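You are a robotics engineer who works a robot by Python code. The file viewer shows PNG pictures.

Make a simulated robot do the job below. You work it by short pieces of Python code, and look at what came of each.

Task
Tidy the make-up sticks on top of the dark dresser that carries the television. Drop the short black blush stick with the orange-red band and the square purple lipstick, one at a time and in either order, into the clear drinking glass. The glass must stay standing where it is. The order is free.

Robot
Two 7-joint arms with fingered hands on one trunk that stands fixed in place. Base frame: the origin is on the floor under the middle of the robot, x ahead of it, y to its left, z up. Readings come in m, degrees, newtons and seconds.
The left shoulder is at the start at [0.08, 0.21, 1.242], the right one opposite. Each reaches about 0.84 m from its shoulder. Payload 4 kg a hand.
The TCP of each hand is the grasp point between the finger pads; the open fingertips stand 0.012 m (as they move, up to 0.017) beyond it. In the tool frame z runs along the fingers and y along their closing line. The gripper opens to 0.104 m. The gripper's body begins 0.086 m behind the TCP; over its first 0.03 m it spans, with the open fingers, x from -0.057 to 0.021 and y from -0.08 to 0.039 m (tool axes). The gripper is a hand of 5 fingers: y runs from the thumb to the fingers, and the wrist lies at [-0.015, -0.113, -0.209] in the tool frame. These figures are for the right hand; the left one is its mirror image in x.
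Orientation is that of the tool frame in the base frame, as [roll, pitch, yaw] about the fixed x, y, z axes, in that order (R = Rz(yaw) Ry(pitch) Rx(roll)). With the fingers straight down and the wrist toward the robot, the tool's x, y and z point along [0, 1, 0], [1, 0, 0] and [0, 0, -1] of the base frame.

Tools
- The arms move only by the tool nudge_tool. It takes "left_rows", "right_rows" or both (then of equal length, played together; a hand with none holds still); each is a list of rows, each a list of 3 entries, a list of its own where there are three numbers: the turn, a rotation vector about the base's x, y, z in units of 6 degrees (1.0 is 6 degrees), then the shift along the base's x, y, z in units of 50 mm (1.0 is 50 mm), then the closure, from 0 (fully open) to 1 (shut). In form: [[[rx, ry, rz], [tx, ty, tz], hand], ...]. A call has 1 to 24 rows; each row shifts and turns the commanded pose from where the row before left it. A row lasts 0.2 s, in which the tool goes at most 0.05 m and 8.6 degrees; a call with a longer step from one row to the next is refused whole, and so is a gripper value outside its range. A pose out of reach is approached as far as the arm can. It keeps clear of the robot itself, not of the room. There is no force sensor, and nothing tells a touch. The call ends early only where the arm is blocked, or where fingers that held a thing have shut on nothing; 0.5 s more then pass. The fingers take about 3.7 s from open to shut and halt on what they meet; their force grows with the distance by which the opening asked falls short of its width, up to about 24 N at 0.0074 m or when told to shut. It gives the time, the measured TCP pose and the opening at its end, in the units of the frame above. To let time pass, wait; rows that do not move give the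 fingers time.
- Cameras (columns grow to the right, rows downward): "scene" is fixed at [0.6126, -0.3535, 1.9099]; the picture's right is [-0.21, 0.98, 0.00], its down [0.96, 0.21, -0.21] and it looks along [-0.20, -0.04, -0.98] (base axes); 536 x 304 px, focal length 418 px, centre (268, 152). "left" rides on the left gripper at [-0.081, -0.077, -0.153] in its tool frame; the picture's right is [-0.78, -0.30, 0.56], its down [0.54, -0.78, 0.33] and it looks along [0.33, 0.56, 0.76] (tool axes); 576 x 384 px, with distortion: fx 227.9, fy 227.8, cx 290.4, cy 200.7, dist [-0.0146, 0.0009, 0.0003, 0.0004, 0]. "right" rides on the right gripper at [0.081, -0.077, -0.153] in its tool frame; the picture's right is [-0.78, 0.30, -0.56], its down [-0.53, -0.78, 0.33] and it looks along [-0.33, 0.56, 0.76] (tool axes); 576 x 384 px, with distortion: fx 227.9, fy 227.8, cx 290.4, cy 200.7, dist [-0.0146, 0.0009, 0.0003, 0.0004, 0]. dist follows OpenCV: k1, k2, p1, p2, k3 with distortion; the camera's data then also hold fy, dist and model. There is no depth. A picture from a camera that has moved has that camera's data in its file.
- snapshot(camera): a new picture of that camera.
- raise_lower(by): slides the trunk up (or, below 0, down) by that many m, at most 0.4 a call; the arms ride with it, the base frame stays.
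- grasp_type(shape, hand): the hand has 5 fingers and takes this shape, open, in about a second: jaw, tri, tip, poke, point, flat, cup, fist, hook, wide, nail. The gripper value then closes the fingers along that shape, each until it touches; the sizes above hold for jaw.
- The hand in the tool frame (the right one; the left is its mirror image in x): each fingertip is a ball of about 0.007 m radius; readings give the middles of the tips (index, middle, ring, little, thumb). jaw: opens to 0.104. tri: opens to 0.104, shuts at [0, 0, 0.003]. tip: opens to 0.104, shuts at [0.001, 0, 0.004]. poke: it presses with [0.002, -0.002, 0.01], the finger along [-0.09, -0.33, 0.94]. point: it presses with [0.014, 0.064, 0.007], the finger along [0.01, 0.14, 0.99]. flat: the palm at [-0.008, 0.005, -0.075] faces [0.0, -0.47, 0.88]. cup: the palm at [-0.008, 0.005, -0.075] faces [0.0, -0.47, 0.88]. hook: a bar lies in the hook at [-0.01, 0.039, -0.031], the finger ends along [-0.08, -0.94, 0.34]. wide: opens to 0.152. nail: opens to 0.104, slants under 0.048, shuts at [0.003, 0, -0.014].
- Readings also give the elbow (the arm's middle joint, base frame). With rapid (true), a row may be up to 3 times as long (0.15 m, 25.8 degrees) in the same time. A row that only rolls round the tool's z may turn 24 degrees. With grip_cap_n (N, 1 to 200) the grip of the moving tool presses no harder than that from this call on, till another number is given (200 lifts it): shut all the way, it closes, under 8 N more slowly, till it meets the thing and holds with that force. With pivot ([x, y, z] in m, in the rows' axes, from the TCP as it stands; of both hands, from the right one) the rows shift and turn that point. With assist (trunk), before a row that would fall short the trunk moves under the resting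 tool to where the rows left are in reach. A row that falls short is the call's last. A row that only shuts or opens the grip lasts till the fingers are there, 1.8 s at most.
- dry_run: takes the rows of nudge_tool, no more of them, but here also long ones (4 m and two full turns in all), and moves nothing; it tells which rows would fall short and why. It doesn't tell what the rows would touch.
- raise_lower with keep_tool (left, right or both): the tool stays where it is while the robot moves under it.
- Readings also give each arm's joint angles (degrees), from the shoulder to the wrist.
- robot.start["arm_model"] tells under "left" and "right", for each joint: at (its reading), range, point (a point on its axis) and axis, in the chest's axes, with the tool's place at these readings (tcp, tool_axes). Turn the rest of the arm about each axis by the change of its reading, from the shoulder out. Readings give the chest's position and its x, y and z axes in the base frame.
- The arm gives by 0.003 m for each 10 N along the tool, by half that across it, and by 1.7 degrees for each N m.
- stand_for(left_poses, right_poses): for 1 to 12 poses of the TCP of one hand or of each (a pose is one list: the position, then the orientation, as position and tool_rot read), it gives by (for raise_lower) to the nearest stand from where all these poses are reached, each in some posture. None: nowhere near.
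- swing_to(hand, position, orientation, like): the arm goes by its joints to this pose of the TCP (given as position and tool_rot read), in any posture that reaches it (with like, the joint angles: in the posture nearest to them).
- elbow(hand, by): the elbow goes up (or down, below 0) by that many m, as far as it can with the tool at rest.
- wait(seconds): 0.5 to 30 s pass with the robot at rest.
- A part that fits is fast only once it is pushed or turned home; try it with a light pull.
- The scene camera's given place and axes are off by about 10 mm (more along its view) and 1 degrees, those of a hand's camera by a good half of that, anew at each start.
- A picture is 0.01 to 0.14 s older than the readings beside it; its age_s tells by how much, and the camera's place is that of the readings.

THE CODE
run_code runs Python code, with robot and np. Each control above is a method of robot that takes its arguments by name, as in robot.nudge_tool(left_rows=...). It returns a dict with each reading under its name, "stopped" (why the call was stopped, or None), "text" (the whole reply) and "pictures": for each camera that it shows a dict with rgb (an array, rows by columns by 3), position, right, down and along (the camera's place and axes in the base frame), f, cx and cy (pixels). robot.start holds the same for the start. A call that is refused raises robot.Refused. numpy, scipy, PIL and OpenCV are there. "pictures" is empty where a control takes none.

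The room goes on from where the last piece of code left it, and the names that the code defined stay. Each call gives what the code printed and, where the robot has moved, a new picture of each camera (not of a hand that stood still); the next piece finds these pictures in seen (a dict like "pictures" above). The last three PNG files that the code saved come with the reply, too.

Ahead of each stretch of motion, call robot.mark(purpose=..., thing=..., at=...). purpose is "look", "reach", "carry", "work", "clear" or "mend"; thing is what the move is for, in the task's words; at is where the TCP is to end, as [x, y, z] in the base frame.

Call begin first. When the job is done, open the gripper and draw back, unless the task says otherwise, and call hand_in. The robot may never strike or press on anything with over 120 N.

Request:
begin()

```text
The code runs in /workdir/runs/start0.
clock: 0.0
left_position: [0.4927, -0.0859, 1.2021]
left_tool_rot: [-179.8, -0.1, 90.1]
left_width: 0.1035
left_shape: jaw
left_fingertips: [[-0.0061, 0.0584, 0.0031], [0.0109, 0.0597, 0.004], [0.028, 0.0597, -0.0008], [0.0436, 0.0568, -0.0191], [-0.0008, -0.0596, 0.0019]]
left_joint angles: [-10.0, 91.0, -53.5, 77.8, 40.6, -115.4, 63.6]
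left_elbow: [0.3792, 0.1742, 1.2367]
right_position: [0.377, -0.4126, 1.1987]
right_tool_rot: [180.0, 0.1, 89.9]
right_width: 0.1038
right_shape: jaw
right_fingertips: [[0.0064, 0.0577, 0.0027], [-0.0105, 0.0589, 0.004], [-0.0276, 0.059, 0.0001], [-0.0425, 0.0573, -0.0192], [-0.0005, -0.059, 0.0019]]
right_joint angles: [82.9, 78.2, -35.9, 106.3, 80.7, -109.0, 11.2]
right_elbow: [0.1035, -0.5, 1.1636]
trunk travel left (down, up): [-0.617, 0.223]
chest position: [0.0033, -0.0013, 1.242]
chest axes: [[1.0, -0.0004, -0.0024], [0.0004, 1.0, 0.0016], [0.0024, -0.0016, 1.0]]
at 0 s; pictures: scene, right, left
```

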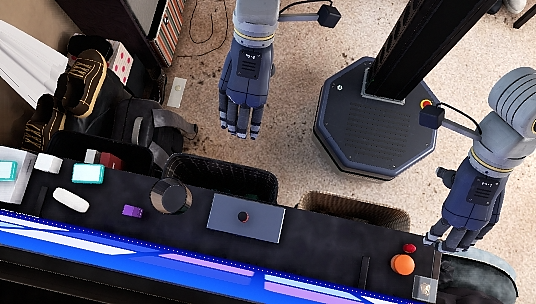

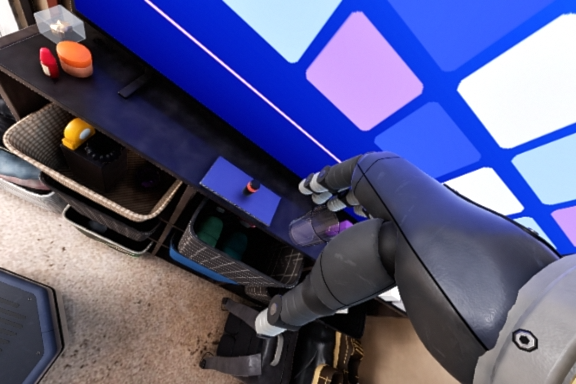

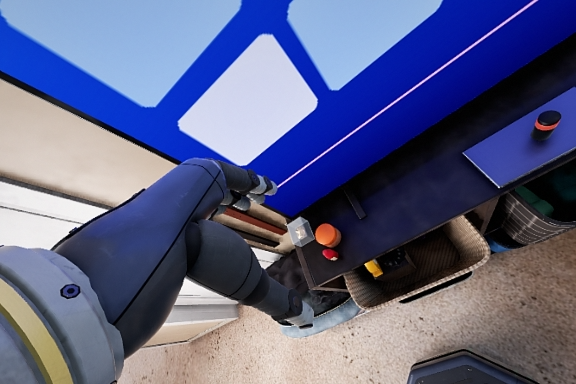

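```python
from PIL import Image
import cv2
st=robot.start
print(st.keys())
for k,p in st['pictures'].items():
    print(k,{a:(b if a!='rgb' else b.shape) for a,b in p.items()})
print(st['arm_model'])
def crop(p,box,s,name):
    im=Image.fromarray(p['rgb'].astype(np.uint8)).crop(box)
    im=im.resize((im.width*s,im.height*s),Image.BICUBIC); im.save(name)
P0=st['pictures']
crop(P0['scene'],(0,0,536,304),3,'a.png')
crop(P0['scene'],(100,150,300,270),7,'b.png')
crop(P0['right'],(180,130,380,270),7,'c.png')
```

```text
dict_keys(['stopped', 'text', 'clock', 'left_position', 'left_tool_rot', 'left_width', 'left_shape', 'left_fingertips', 'left_joint angles', 'left_elbow', 'right_position', 'right_tool_rot', 'right_width', 'right_shape', 'right_fingertips', 'right_joint angles', 'right_elbow', 'trunk travel left (down, up)', 'chest position', 'chest axes', 'pictures', 'arm_model'])
scene {'position': array([ 0.6126, -0.3535,  1.9099]), 'right': array([-0.2135,  0.9769,  0.    ]), 'down': array([ 0.9556,  0.2088, -0.2077]), 'along': array([-0.2029, -0.0443, -0.9782]), 'f': 417.6, 'cx': 268.0, 'cy': 152.0, 'age_s': 0.034, 'rgb': (304, 536, 3)}
right {'position': array([ 0.3018, -0.3347,  1.3523]), 'right': array([ 0.2945, -0.7765,  0.557 ]), 'down': array([-0.7776, -0.5335, -0.3326]), 'along': array([ 0.5554, -0.3353, -0.7609]), 'f': 227.9, 'cx': 290.4, 'cy': 200.7, 'fy': 227.8, 'dist': array([-0.0146,  0.0009,  0.0003,  0.0004,  0.    ]), 'model': 'radial', 'age_s': 0.023, 'rgb': (384, 576, 3)}
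left {'position': array([ 0.4184, -0.1671,  1.3557]), 'right': array([-0.2969, -0.776 , -0.5564]), 'down': array([-0.7768,  0.5352, -0.332 ]), 'along': array([ 0.5554,  0.3337, -0.7617]), 'f': 227.9, 'cx': 290.4, 'cy': 200.7, 'fy': 227.8, 'dist': array([-0.0146,  0.0009,  0.0003,  0.0004,  0.    ]), 'model': 'radial', 'age_s': 0.04, 'rgb': (384, 576, 3)}
{'left': {'at': [-9.95, 91.0, -53.5, 77.83, 40.63, -115.45, 63.57], 'range': [[-107.0, 107.0], [-66.0, 124.0], [-147.0, 147.0], [2.0, 147.0], [-164.0, 164.0], [-115.0, 115.0], [-172.0, 172.0]], 'point': [[0.0769, 0.2122, 0.0699], [0.0771, 0.212, -0.0001], [0.1657, 0.1965, 0.0017], [0.3755, 0.176, -0.0059], [0.3614, 0.0985, 0.0525], [0.3737, -0.0663, 0.1721], [0.4161, -0.0664, 0.1163]], 'axis': [[-0.0024, 0.0016, 1.0], [-0.1728, -0.9849, 0.0012], [-0.9848, 0.1728, -0.0201], [-0.087, -0.5896, -0.803], [-0.0604, 0.8077, -0.5865], [-0.7135, -0.4458, -0.5405], [-0.6044, 0.0013, 0.7967]], 'slides': [False, False, False, False, False, False, False], 'tcp': [0.4879, -0.0816, -0.0367], 'tool_axes': [[0.0001, 1.0, -0.0016], [1.0, -0.0001, 0.0032], [0.0032, -0.0016, -1.0]]}, 'right': {'at': [82.93, 78.17, -35.87, 106.26, 80.66, -109.01, 11.16], 'range': [[-107.0, 107.0], [-66.0, 124.0], [-147.0, 147.0], [2.0, 147.0], [-164.0, 164.0], [-115.0, 115.0], [-172.0, 172.0]], 'point': [[0.0769, -0.2078, 0.0706], [0.0771, -0.208, 0.0006], [0.088, -0.2954, -0.0177], [0.1014, -0.4976, -0.0762], [0.1477, -0.4608, 0.0019], [0.2583, -0.4232, 0.1692], [0.3007, -0.4234, 0.1134]], 'axis': [[0.0024, -0.0016, -1.0], [-0.9924, -0.1231, -0.0021], [0.121, -0.9717, -0.2031], [-0.7907, -0.218, 0.572], [0.5422, 0.1843, 0.8198], [0.152, -0.9811, 0.1199], [0.6047, -0.0037, -0.7964]], 'slides': [False, False, False, False, False, False, False], 'tcp': [0.3726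, -0.409, -0.0397], 'tool_axes': [[0.0021, 1.0, -0.003], [1.0, -0.0021, 0.0036], [0.0036, -0.003, -1.0]]}}
at 0 s; pictures: a.png, b.png, c.png
```

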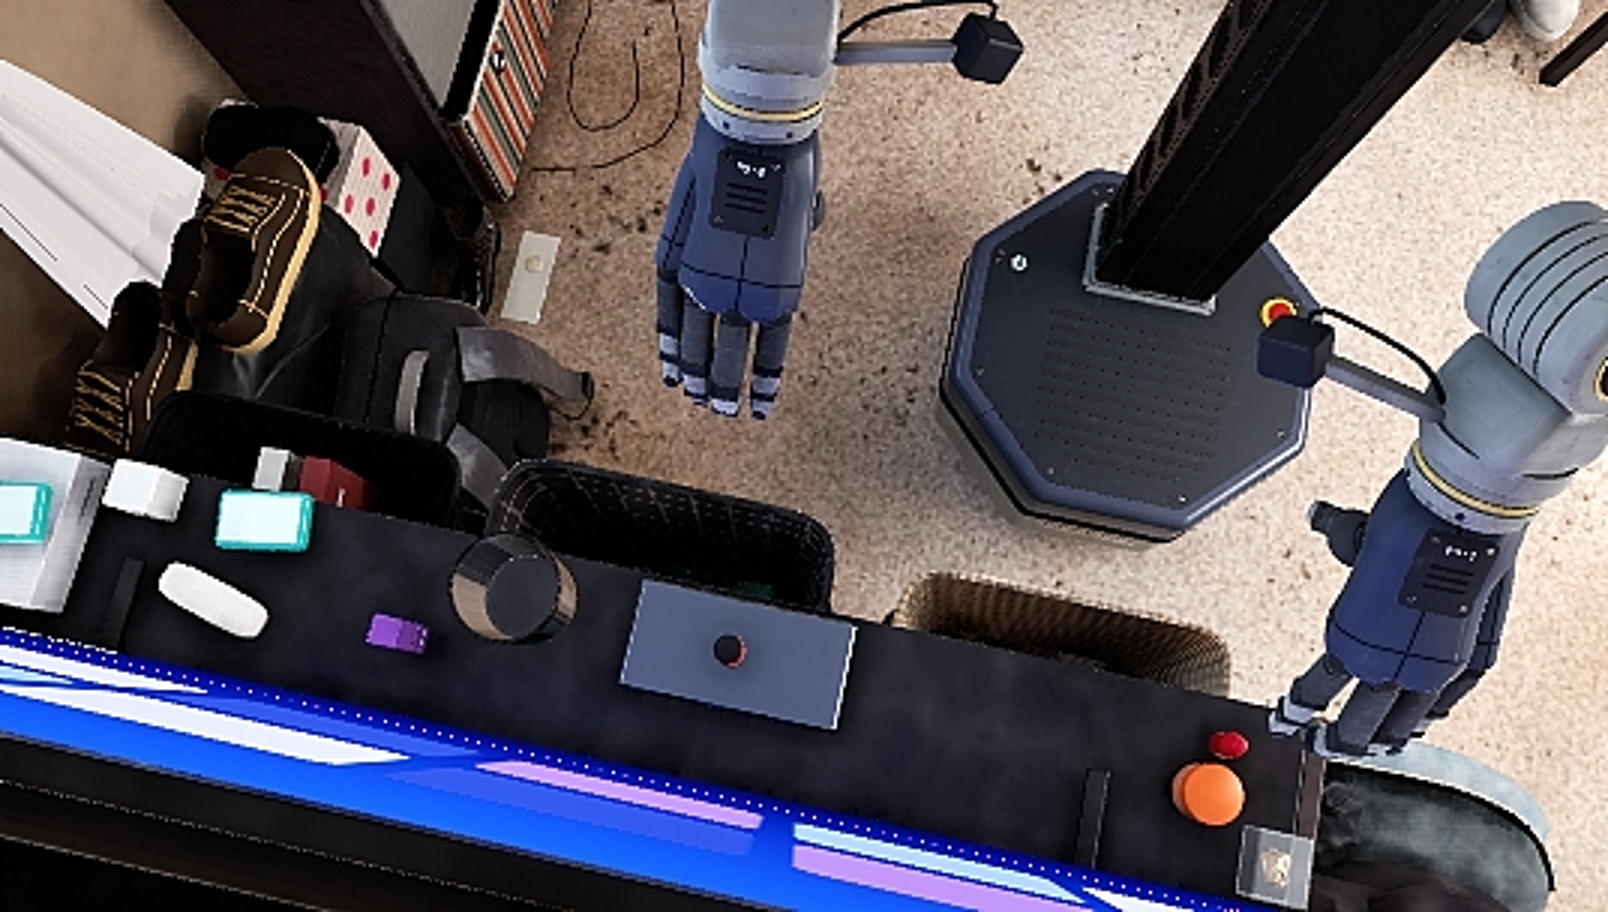

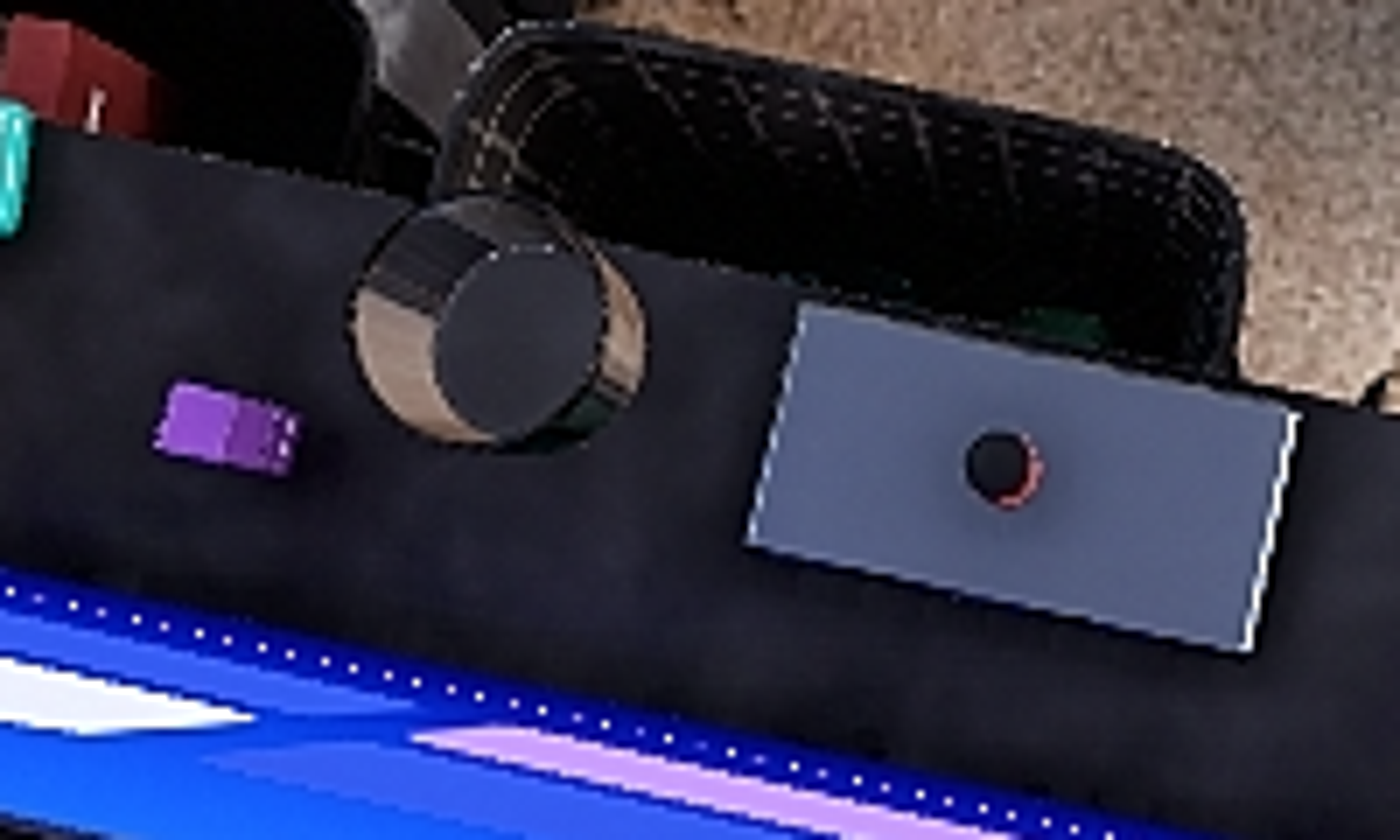

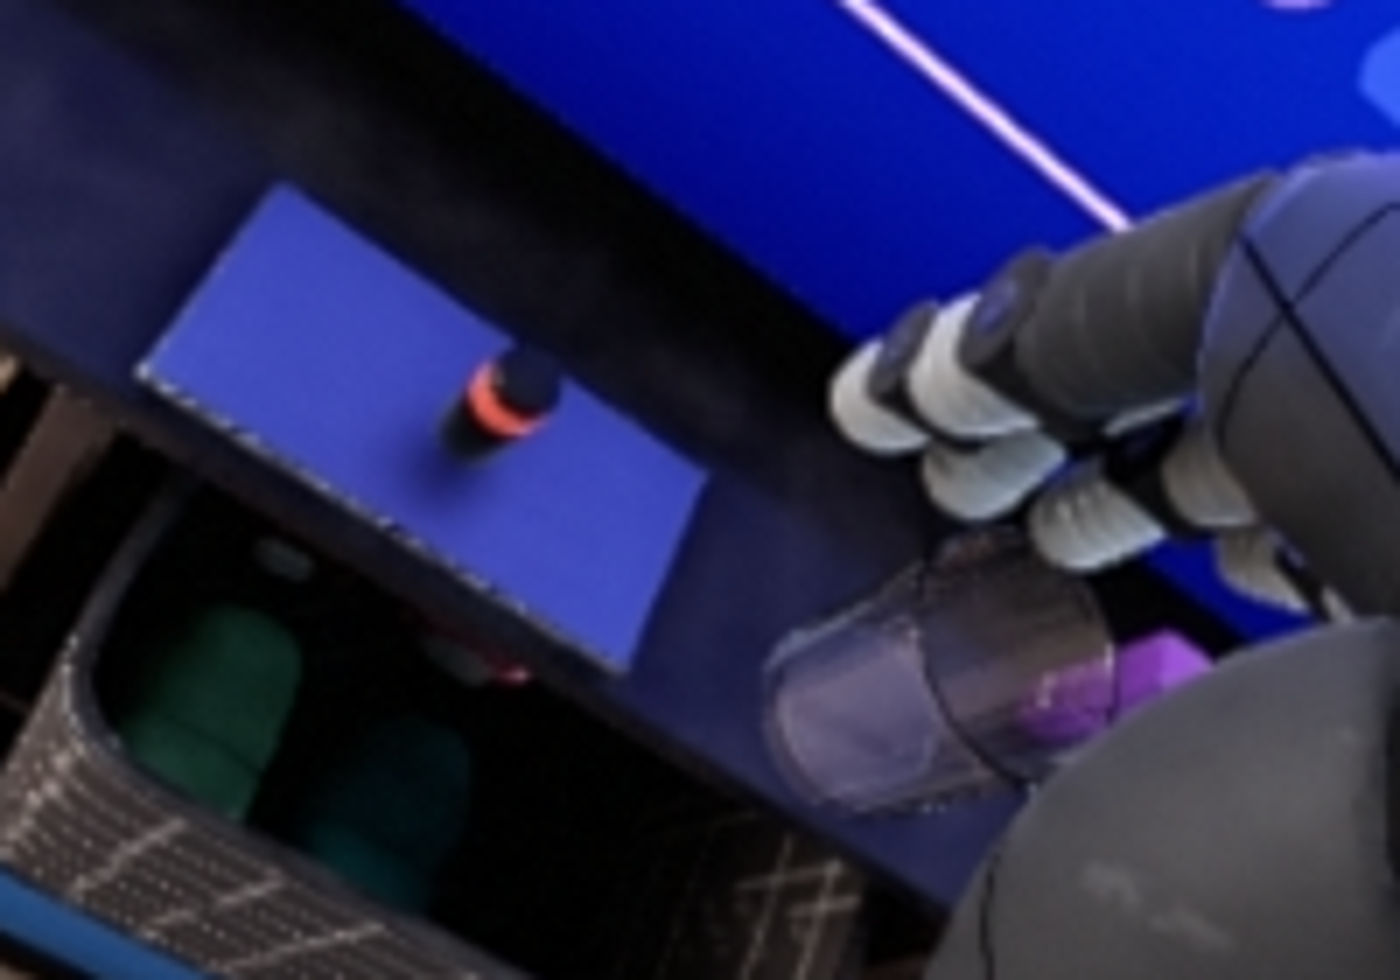

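```python
crop(P0['left'],(440,60,576,210),8,'a.png')
crop(P0['right'],(0,0,200,130),7,'b.png')
crop(P0['left'],(260,170,400,290),8,'c.png')
def ray(p,u,v):
    if 'dist' in p:
        K=np.array([[p['f'],0,p['cx']],[0,p['fy'],p['cy']],[0,0,1.]])
        x,y=cv2.undistortPoints(np.array([[[u,v]]],float),K,np.array(p['dist']))[0,0]
    else:
        x=(u-p['cx'])/p['f'];y=(v-p['cy'])/p['f']
    d=x*np.array(p['right'])+y*np.array(p['down'])+np.array(p['along'])
    return np.array(p['position']),d/np.linalg.norm(d)
def proj(p,X):
    d=np.array(X)-p['position']
    c=np.array([d@p['right'],d@p['down'],d@p['along']])
    if 'dist' in p:
        K=np.array([[p['f'],0,p['cx']],[0,p['fy'],p['cy']],[0,0,1.]])
        return cv2.projectPoints(c[None],np.zeros(3),np.zeros(3),K,np.array(p['dist']))[0][0,0]
    return np.array([p['cx']+p['f']*c[0]/c[2],p['cy']+p['f']*c[1]/c[2]])
def tri(obs):
    A=np.zeros((3,3));b=np.zeros(3);R=[]
    for p,u,v in obs:
        o,d=ray(p,u,v);M=np.eye(3)-np.outer(d,d);A+=M;b+=M@o;R.append((o,M))
    X=np.linalg.solve(A,b)
    return X.round(4),[round(float(np.linalg.norm(M@(X-o))),4) for o,M in R]
def onz(p,u,v,z):
    o,d=ray(p,u,v);return (o+d*(z-o[2])/d[2]).round(4)
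S,R,L=P0['scene'],P0['right'],P0['left']
sb=lambda x,y:(S,100+x/7,150+y/7)
rc=lambda x,y:(R,180+x/7,130+y/7)
print('pal near +y',tri([sb(1298,410),rc(138,372)]))
print('pal far +y',tri([sb(1250,653),rc(283,181)]))
print('pal far -y',tri([sb(748,543),rc(710,474)]))
print('pal near -y',tri([sb(803,300),rc(625,672)]))
print('blush top',tri([sb(997,466),rc(527,378)]))
print('lip top',tri([sb(198,420),rc(1170,660)]))
print('glass rim',tri([sb(497,322),rc(1017,662)]))
print('glass bottom',tri([sb(520,345),rc(850,710)]))
```

```text
pal near +y (array([ 0.5309, -0.3282,  0.9118]), [0.0008, 0.0008])
pal far +y (array([ 0.6131, -0.3292,  0.9159]), [0.001, 0.001])
pal far -y (array([ 0.6135, -0.5011,  0.9146]), [0.0011, 0.0011])
pal near -y (array([ 0.5305, -0.5018,  0.9124]), [0.0001, 0.0001])
blush top (array([ 0.5732, -0.4202,  0.9585]), [0.001, 0.001])
lip top (array([ 0.6144, -0.6692,  0.9775]), [0.0011, 0.0011])
glass rim (array([ 0.5623, -0.5848,  0.9977]), [0.0045, 0.0045])
glass bottom (array([ 0.5668, -0.5915,  0.9069]), [0.0024, 0.0024])
at 0 s; pictures: a.png, b.png, c.png
```

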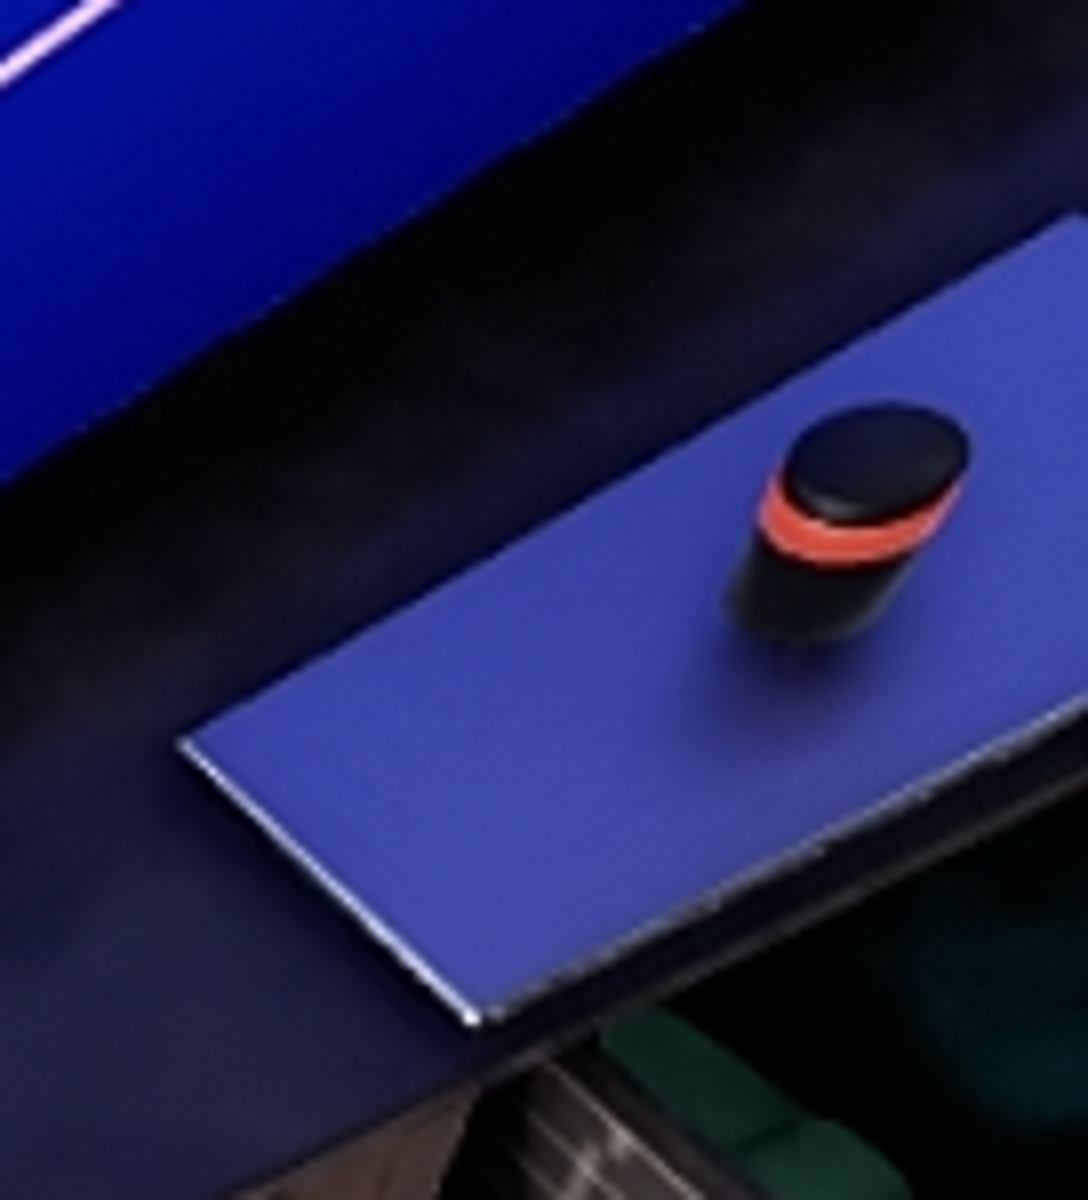

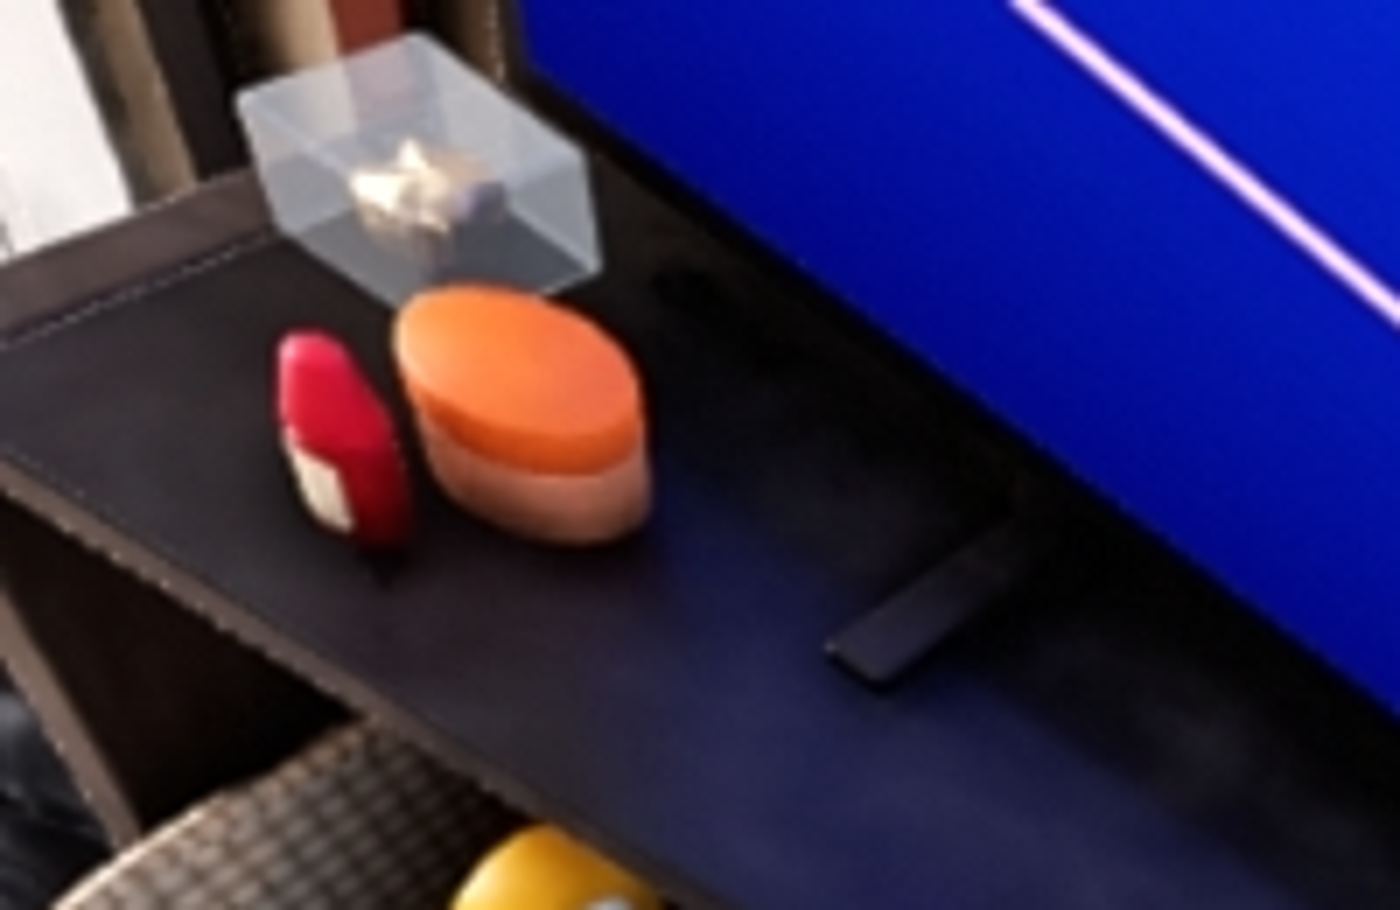

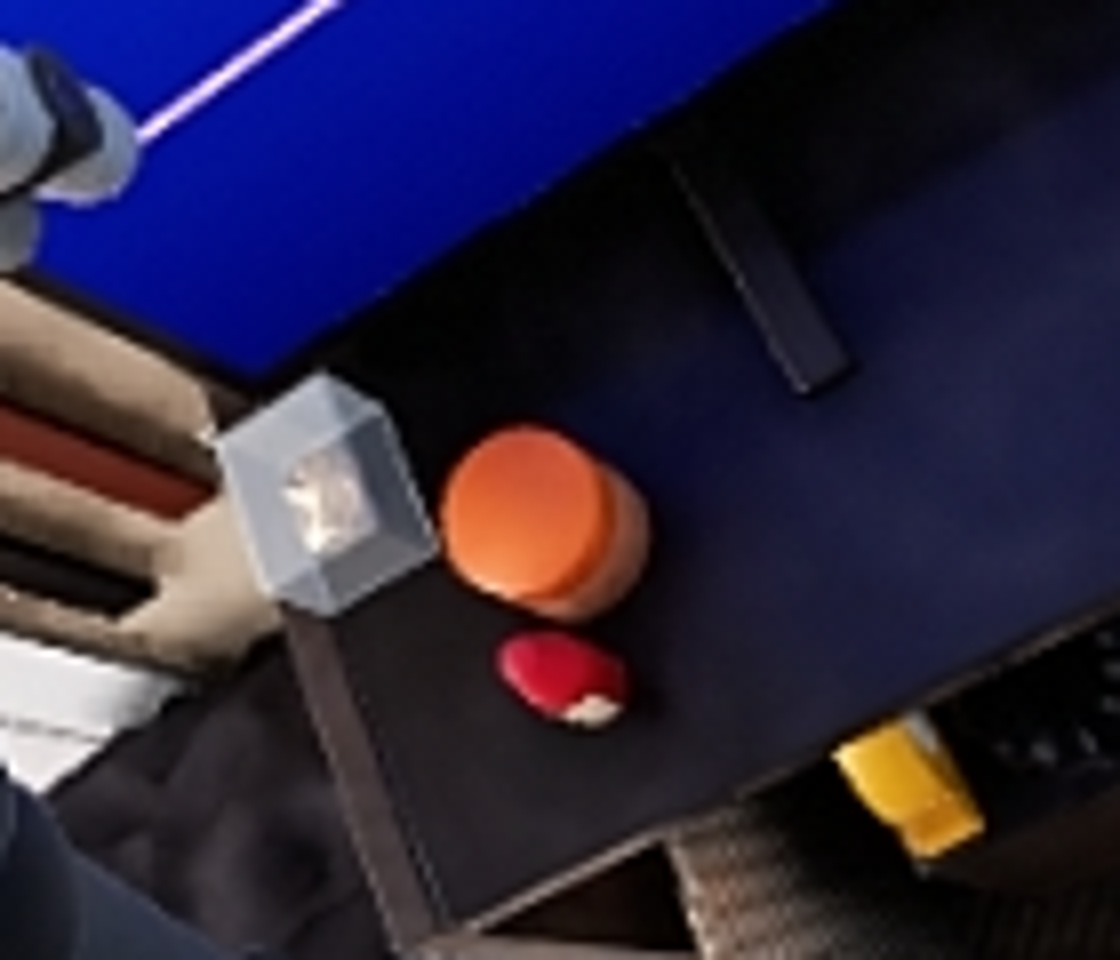

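```python
la=lambda x,y:(L,440+x/8,60+y/8)
lc=lambda x,y:(L,260+x/8,170+y/8)
rb=lambda x,y:(R,x/7,y/7)
sa=lambda x,y:(S,x/3,y/3)
for n,obs in dict(pn=[sb(1298,410),rc(138,372),la(475,1020)],pf=[sb(1250,653),rc(283,181),la(180,742)],bl=[sb(997,466),rc(527,378),la(877,455)],
   orange=[sa(1213,794),rb(520,360),lc(523,510)],foot=[sa(1100,770),rb(850,662),lc(825,380)]).items():
    print(n,tri(obs),'RL',tri(obs[1:]),'SL',tri([obs[0],obs[2]]))
def plane(p,a,b):
    o,d1=ray(p,*a);o,d2=ray(p,*b);n=np.cross(d1,d2);n/=np.linalg.norm(n);return n,n@o
pls=[plane(S,(0,628/3),(1240/3,911/3)),plane(R,(530/7,70/7),(180+860/7,130+345/7)),plane(L,(260+250/8,170+378/8),(440+745/8,60))]
for y in (-0.1,-0.4,-0.7):
    A=np.array([[n[0],n[2]] for n,c in pls]);b=np.array([c-n[1]*y for n,c in pls])
    print(y,np.linalg.lstsq(A,b,rcond=None)[:2])
for z in (0.9,):
  print('white oval',onz(*sa(165,575),0.93),onz(*sa(265,625),0.93))
  print('teal',onz(*sa(218,490),0.93),onz(*sa(310,550),0.93))
print('rim',onz(*sb(348,325),0.998),onz(*sb(648,345),0.998),onz(*sb(500,190),0.998),onz(*sb(500,455),0.998))
print('lip',[onz(*sb(*q),0.9775) for q in [(172,382),(240,395),(225,462),(153,445)]])
print('blush',[onz(*sb(*q),0.9585) for q in [(963,466),(1030,466),(997,430),(997,500)]])
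crop(P0['scene'],(115,170,205,230),14,'a.png')
```

```text
pn (array([ 0.5345, -0.3249,  0.8995]), [0.0059, 0.0034, 0.0067]) RL (array([ 0.5429, -0.3255,  0.8838]), [0.0027, 0.0027]) SL (array([ 0.5338, -0.3244,  0.894 ]), [0.006, 0.006])
pf (array([ 0.6175, -0.3252,  0.9044]), [0.0051, 0.0057, 0.0079]) RL (array([ 0.6321, -0.3275,  0.8828]), [0.0044, 0.0044]) SL (array([ 0.6169, -0.3232,  0.8998]), [0.0059, 0.0059])
bl (array([ 0.5772, -0.4186,  0.9474]), [0.0057, 0.004, 0.0068]) RL (array([ 0.5871, -0.4224,  0.9335]), [0.0034, 0.0034]) SL (array([ 0.5767, -0.4187,  0.9415]), [0.0057, 0.0057])
orange (array([ 0.5998, -0.0401,  0.9452]), [0.0046, 0.0025, 0.0066]) RL (array([ 0.6105, -0.029 ,  0.928 ]), [0.0028, 0.0028]) SL (array([ 0.5987, -0.0397,  0.9475]), [0.0056, 0.0056])
foot (array([ 0.6017, -0.1174,  0.9133]), [0.0056, 0.0031, 0.0078]) RL (array([ 0.6151, -0.1084,  0.8916]), [0.0029, 0.0029]) SL (array([ 0.6007, -0.1162,  0.9149]), [0.0066, 0.0066])
-0.1 (array([0.67621672, 0.94714611]), array([1.67458549e-07]))
-0.4 (array([0.67569563, 0.94620572]), array([1.16189329e-06]))
-0.7 (array([0.67517455, 0.94526533]), array([3.05063282e-06]))
white oval [ 0.6094 -0.8668  0.93  ] [ 0.63   -0.7785  0.93  ]
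teal [ 0.5358 -0.8471  0.93  ] [ 0.5662 -0.7616  0.93  ]
rim [ 0.5754 -0.6259  0.998 ] [ 0.5615 -0.5329  0.998 ] [ 0.5242 -0.5906  0.998 ] [ 0.6041 -0.5691  0.998 ]
lip [array([ 0.604 , -0.6817,  0.9775]), array([ 0.6033, -0.6595,  0.9775]), array([ 0.6246, -0.6582,  0.9775]), array([ 0.6243, -0.682 ,  0.9775])]
blush [array([ 0.5753, -0.4318,  0.9585]), array([ 0.5707, -0.4108,  0.9585]), array([ 0.5618, -0.4237,  0.9585]), array([ 0.5835, -0.4187,  0.9585])]
at 0 s; pictures: a.png
```

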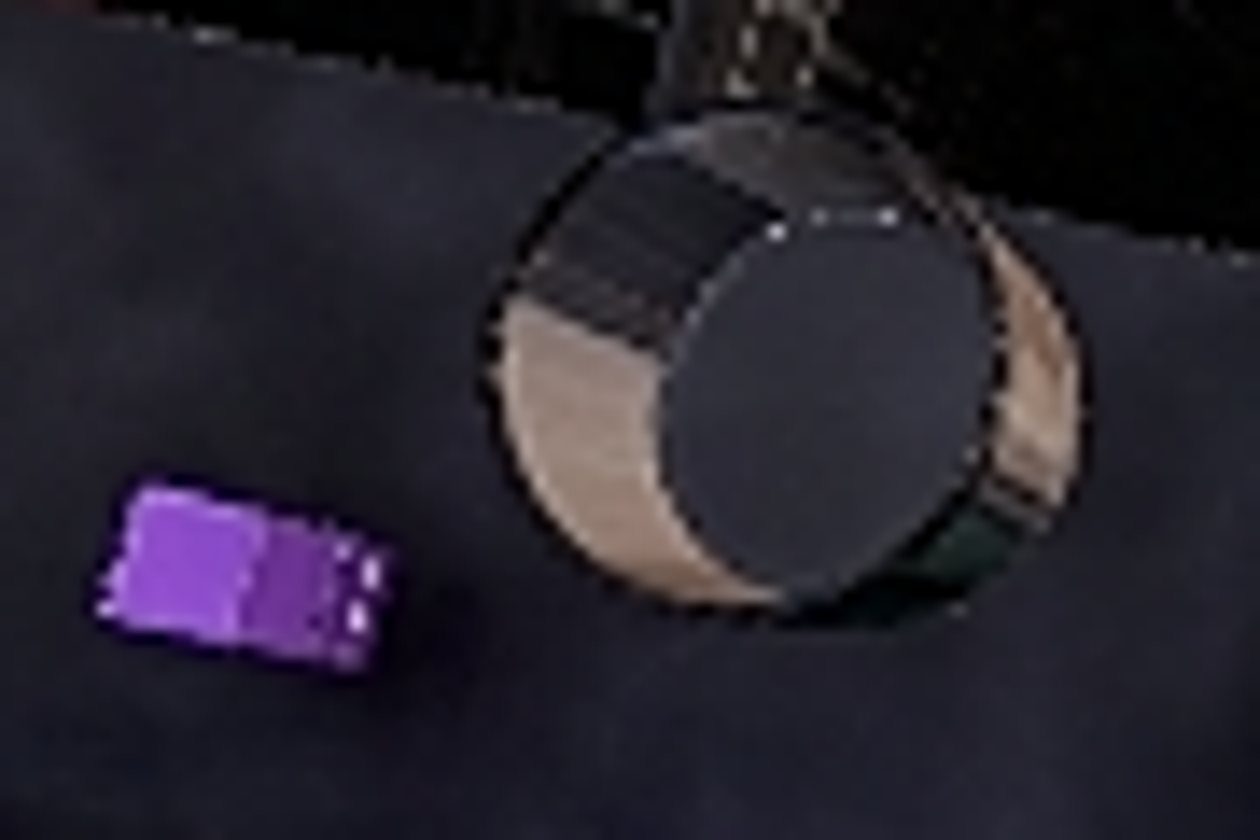

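```python
from scipy.spatial.transform import Rotation as Ro
R0=np.array([[0,1,0],[1,0,0],[0,0,-1.]]).T
def ori(yaw=0,tilt=0,roll=0):
    # yaw about base z; tilt: fingers lean toward tool +y; roll: fingers lean toward tool +x
    return Ro.from_euler('z',yaw,degrees=True).as_matrix()@R0@Ro.from_euler('x',-tilt,degrees=True).as_matrix()@Ro.from_euler('y',roll,degrees=True).as_matrix()
def rpy(M): return Ro.from_matrix(M).as_euler('xyz',degrees=True).round(2).tolist()
def pose(r): return np.array(r['right_position']),Ro.from_euler('xyz',r['right_tool_rot'],degrees=True).as_matrix()
def row(p0,M0,p1,M1,g):
    return [(Ro.from_matrix(M1@M0.T).as_rotvec(degrees=True)/6).tolist(),((np.array(p1)-p0)/0.05).tolist(),float(g)]
last=st
p,M=pose(last)
for name,t,o in [('blush',[0.58,-0.42,0.93],(-20,0,0)),('blush',[0.58,-0.42,0.93],(0,0,0)),('glass',[0.57,-0.585,0.99],(-30,0,0)),('glass',[0.57,-0.585,0.99],(-10,0,0)),
   ('lip',[0.622,-0.675,0.945],(0,15,0)),('lip',[0.622,-0.675,0.945],(-10,15,0)),('lip',[0.622,-0.675,0.945],(-20,15,0)),('lip',[0.622,-0.675,0.945],(0,10,-15)),('lip',[0.622,-0.675,0.945],(0,5,-20)),('lip',[0.622,-0.675,0.945],(-90,0,25)),('lip',[0.622,-0.675,0.945],(-80,0,20))]:
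    d=robot.dry_run(right_rows=[row(p,M,t,ori(*o),0.5)])
    print(name,o,ori(*o)[:,2].round(2),d['text'])
```

```text
blush (-20, 0, 0) [ 0.  0. -1.] every row is in reach
right fingertips at the last pose, as now bent (base frame): [[0.637, -0.433, 0.929], [0.632, -0.45, 0.928], [0.626, -0.466, 0.932], [0.619, -0.479, 0.951], [0.525, -0.399, 0.93]]
blush (0, 0, 0) [ 0.  0. -1.] every row is in reach
right fingertips at the last pose, as now bent (base frame): [[0.638, -0.413, 0.929], [0.639, -0.43, 0.928], [0.639, -0.447, 0.932], [0.637, -0.462, 0.951], [0.521, -0.419, 0.93]]
glass (-30, 0, 0) [ 0.  0. -1.] every row is in reach
right fingertips at the last pose, as now bent (base frame): [[0.623, -0.608, 0.989], [0.616, -0.623, 0.988], [0.607, -0.638, 0.992], [0.598, -0.65, 1.011], [0.519, -0.555, 0.99]]
glass (-10, 0, 0) [ 0.  0. -1.] every row is in reach
right fingertips at the last pose, as now bent (base frame): [[0.628, -0.588, 0.989], [0.626, -0.605, 0.988], [0.623, -0.622, 0.992], [0.619, -0.636, 1.011], [0.512, -0.574, 0.99]]
lip (0, 15, 0) [ 0.26  0.   -0.97] right hand would fall short: row 1 (row 1: joint 4 at its end (1 is at the shoulder); short by 0.026 m and 1.0 degrees; no clear posture reaches the last pose from here; it does with the tool turned by [-29.0, 0.0, -8.0] degrees about the base axes; with assist the robot looks for a place from which the rows are in reach)
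right fingertips at the last pose, as now bent (base frame): [[0.679, -0.668, 0.959], [0.68, -0.685, 0.958], [0.679, -0.702, 0.962], [0.672, -0.717, 0.98], [0.565, -0.674, 0.929]]
lip (-10, 15, 0) [ 0.25 -0.04 -0.97] every row is in reach
right fingertips at the last pose, as now bent (base frame): [[0.679, -0.678, 0.959], [0.677, -0.695, 0.958], [0.673, -0.712, 0.962], [0.664, -0.725, 0.98], [0.566, -0.664, 0.929]]
lip (-20, 15, 0) [ 0.24 -0.09 -0.97] every row is in reach
right fingertips at the last pose, as now bent (base frame): [[0.677, -0.688, 0.959], [0.673, -0.704, 0.958], [0.666, -0.72, 0.962], [0.654, -0.732, 0.98], [0.569, -0.655, 0.929]]
lip (0, 10, -15) [ 0.17 -0.26 -0.95] every row is in reach
right fingertips at the last pose, as now bent (base frame): [[0.68, -0.669, 0.952], [0.68, -0.686, 0.956], [0.679, -0.701, 0.964], [0.673, -0.711, 0.986], [0.564, -0.675, 0.935]]
lip (0, 5, -20) [ 0.08 -0.34 -0.94] every row is in reach
right fingertips at the last pose, as now bent (base frame): [[0.68, -0.67, 0.947], [0.681, -0.686, 0.952], [0.68, -0.701, 0.961], [0.676, -0.708, 0.984], [0.563, -0.675, 0.94]]
lip (-90, 0, 25) [ 0.42  0.   -0.91] every row is in reach
right fingertips at the last pose, as now bent (base frame): [[0.629, -0.732, 0.946], [0.614, -0.733, 0.938], [0.597, -0.733, 0.935], [0.575, -0.731, 0.946], [0.623, -0.615, 0.945]]
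lip (-80, 0, 20) [ 0.34  0.06 -0.94] every row is in reach
right fingertips at the last pose, as now bent (base frame): [[0.639, -0.73, 0.946], [0.623, -0.734, 0.939], [0.606, -0.737, 0.937], [0.586, -0.738, 0.95], [0.612, -0.616, 0.945]]
at 0 s; pictures: scene
```

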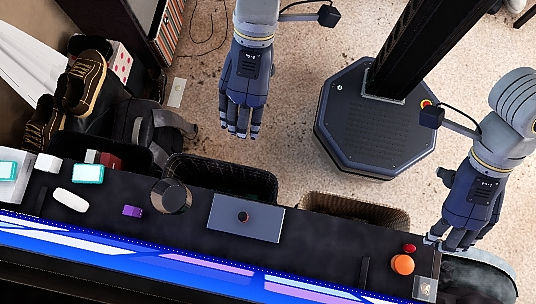

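```python
from scipy.spatial.transform import Slerp
G=0.0
def path_rows(p0,M0,g0,p1,M1,g1,n,via=()):
    ctrl=[np.array(p0,float)]+[np.array(v,float) for v in via]+[np.array(p1,float)]
    def bez(t):
        c=ctrl
        while len(c)>1: c=[(1-t)*a+t*b for a,b in zip(c[:-1],c[1:])]
        return c[0]
    sl=Slerp([0,1],Ro.from_matrix([M0,M1]))
    rows=[];pp,MM=ctrl[0],M0;pts=[]
    for i in range(1,n+1):
        u=i/n;t=0.35*u+0.65*(3*u*u-2*u**3);t=min(t,1)
        q=bez(t);Mq=sl(t).as_matrix()
        rows.append(row(pp,MM,q,Mq,g0+(g1-g0)*u));pp,MM=q,Mq;pts.append((q,Mq))
    return rows,pts
def go(p1,M1=None,g=None,n=8,via=(),**kw):
    global last,G
    p0,M0=pose(last)
    if M1 is None: M1=M0
    if g is None: g=G
    rows,_=path_rows(p0,M0,G,p1,M1,g,n,via)
    last=robot.nudge_tool(right_rows=rows,**kw);G=g
    show(last);return last
def show(r):
    print({k:r[k] for k in ['stopped','clock','right_position','right_tool_rot','right_width','right_fingertips','right_joint angles','right_elbow']})
robot.mark(purpose='reach',thing='short black blush stick',at=[0.555,-0.418,1.02])
last=robot.grasp_type(shape='tri',hand='right');show(last)
r1=go([0.555,-0.418,1.02],ori(-15),0.45,n=10,via=[[0.51,-0.416,1.14]])
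```

```text
{'stopped': None, 'clock': 0.9, 'right_position': [0.3771, -0.4127, 1.1988], 'right_tool_rot': [180.0, 0.0, 89.8], 'right_width': 0.1022, 'right_fingertips': [[0.009, 0.0583, 0.0027], [-0.0081, 0.0588, 0.0043], [-0.0251, -0.0077, -0.05], [-0.0372, -0.0089, -0.056], [-0.0005, -0.059, 0.0019]], 'right_joint angles': [82.9, 78.2, -35.9, 106.2, 80.7, -109.1, 11.2], 'right_elbow': [0.1035, -0.5, 1.1636]}
{'stopped': None, 'clock': 4.0, 'right_position': [0.5548, -0.4192, 1.0226], 'right_tool_rot': [-180.0, -0.2, 75.3], 'right_width': 0.057, 'right_fingertips': [[0.0091, 0.035, 0.0035], [-0.0093, 0.0361, 0.0042], [-0.0251, -0.0073, -0.0551], [-0.0353, -0.0083, -0.0617], [0.0, -0.0365, 0.0031]], 'right_joint angles': [67.7, 67.9, -66.8, 87.1, 50.0, -76.2, 24.2], 'right_elbow': [0.1675, -0.4698, 1.1211]}
at 4 s; pictures: scene, right
```

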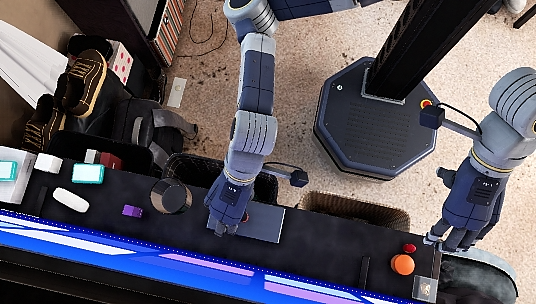

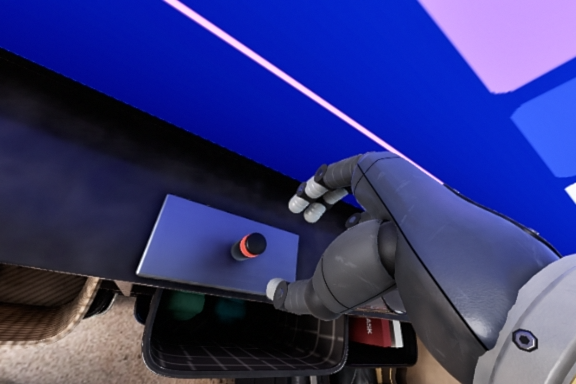

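```python
from PIL import ImageDraw
P1=dict(seen)
def tips(r):
    p,M=pose(r);return [p+M@np.array(t) for t in r['right_fingertips']]
def cropm(p,box,s,name,pts=(),rad=0.007,lines=(),gamma=1):
    a=(255*(p['rgb']/255.)**gamma).astype(np.uint8)
    im=Image.fromarray(a).crop(box)
    im=im.resize((im.width*s,im.height*s),Image.BICUBIC);d=ImageDraw.Draw(im)
    for X in pts:
        u,v=(proj(p,X)-box[:2])*s;r=rad*p['f']/((np.array(X)-p['position'])@p['along'])*s
        d.ellipse([u-r,v-r,u+r,v+r],outline=(0,255,0))
    for ln in lines:
        d.line([tuple((proj(p,X)-box[:2])*s) for X in ln],fill=(255,255,0))
    im.save(name)
cropm(P1['right'],(120,160,350,330),6,'a.png',tips(r1))
cropm(P1['scene'],(190,180,300,255),12,'b.png',tips(r1))
L1=robot.snapshot(camera='left')['pictures']['left']
cropm(L1,(400,0,576,210),5,'c.png',tips(r1))
```

```text
at 4 s; pictures: a.png, b.png, c.png
```

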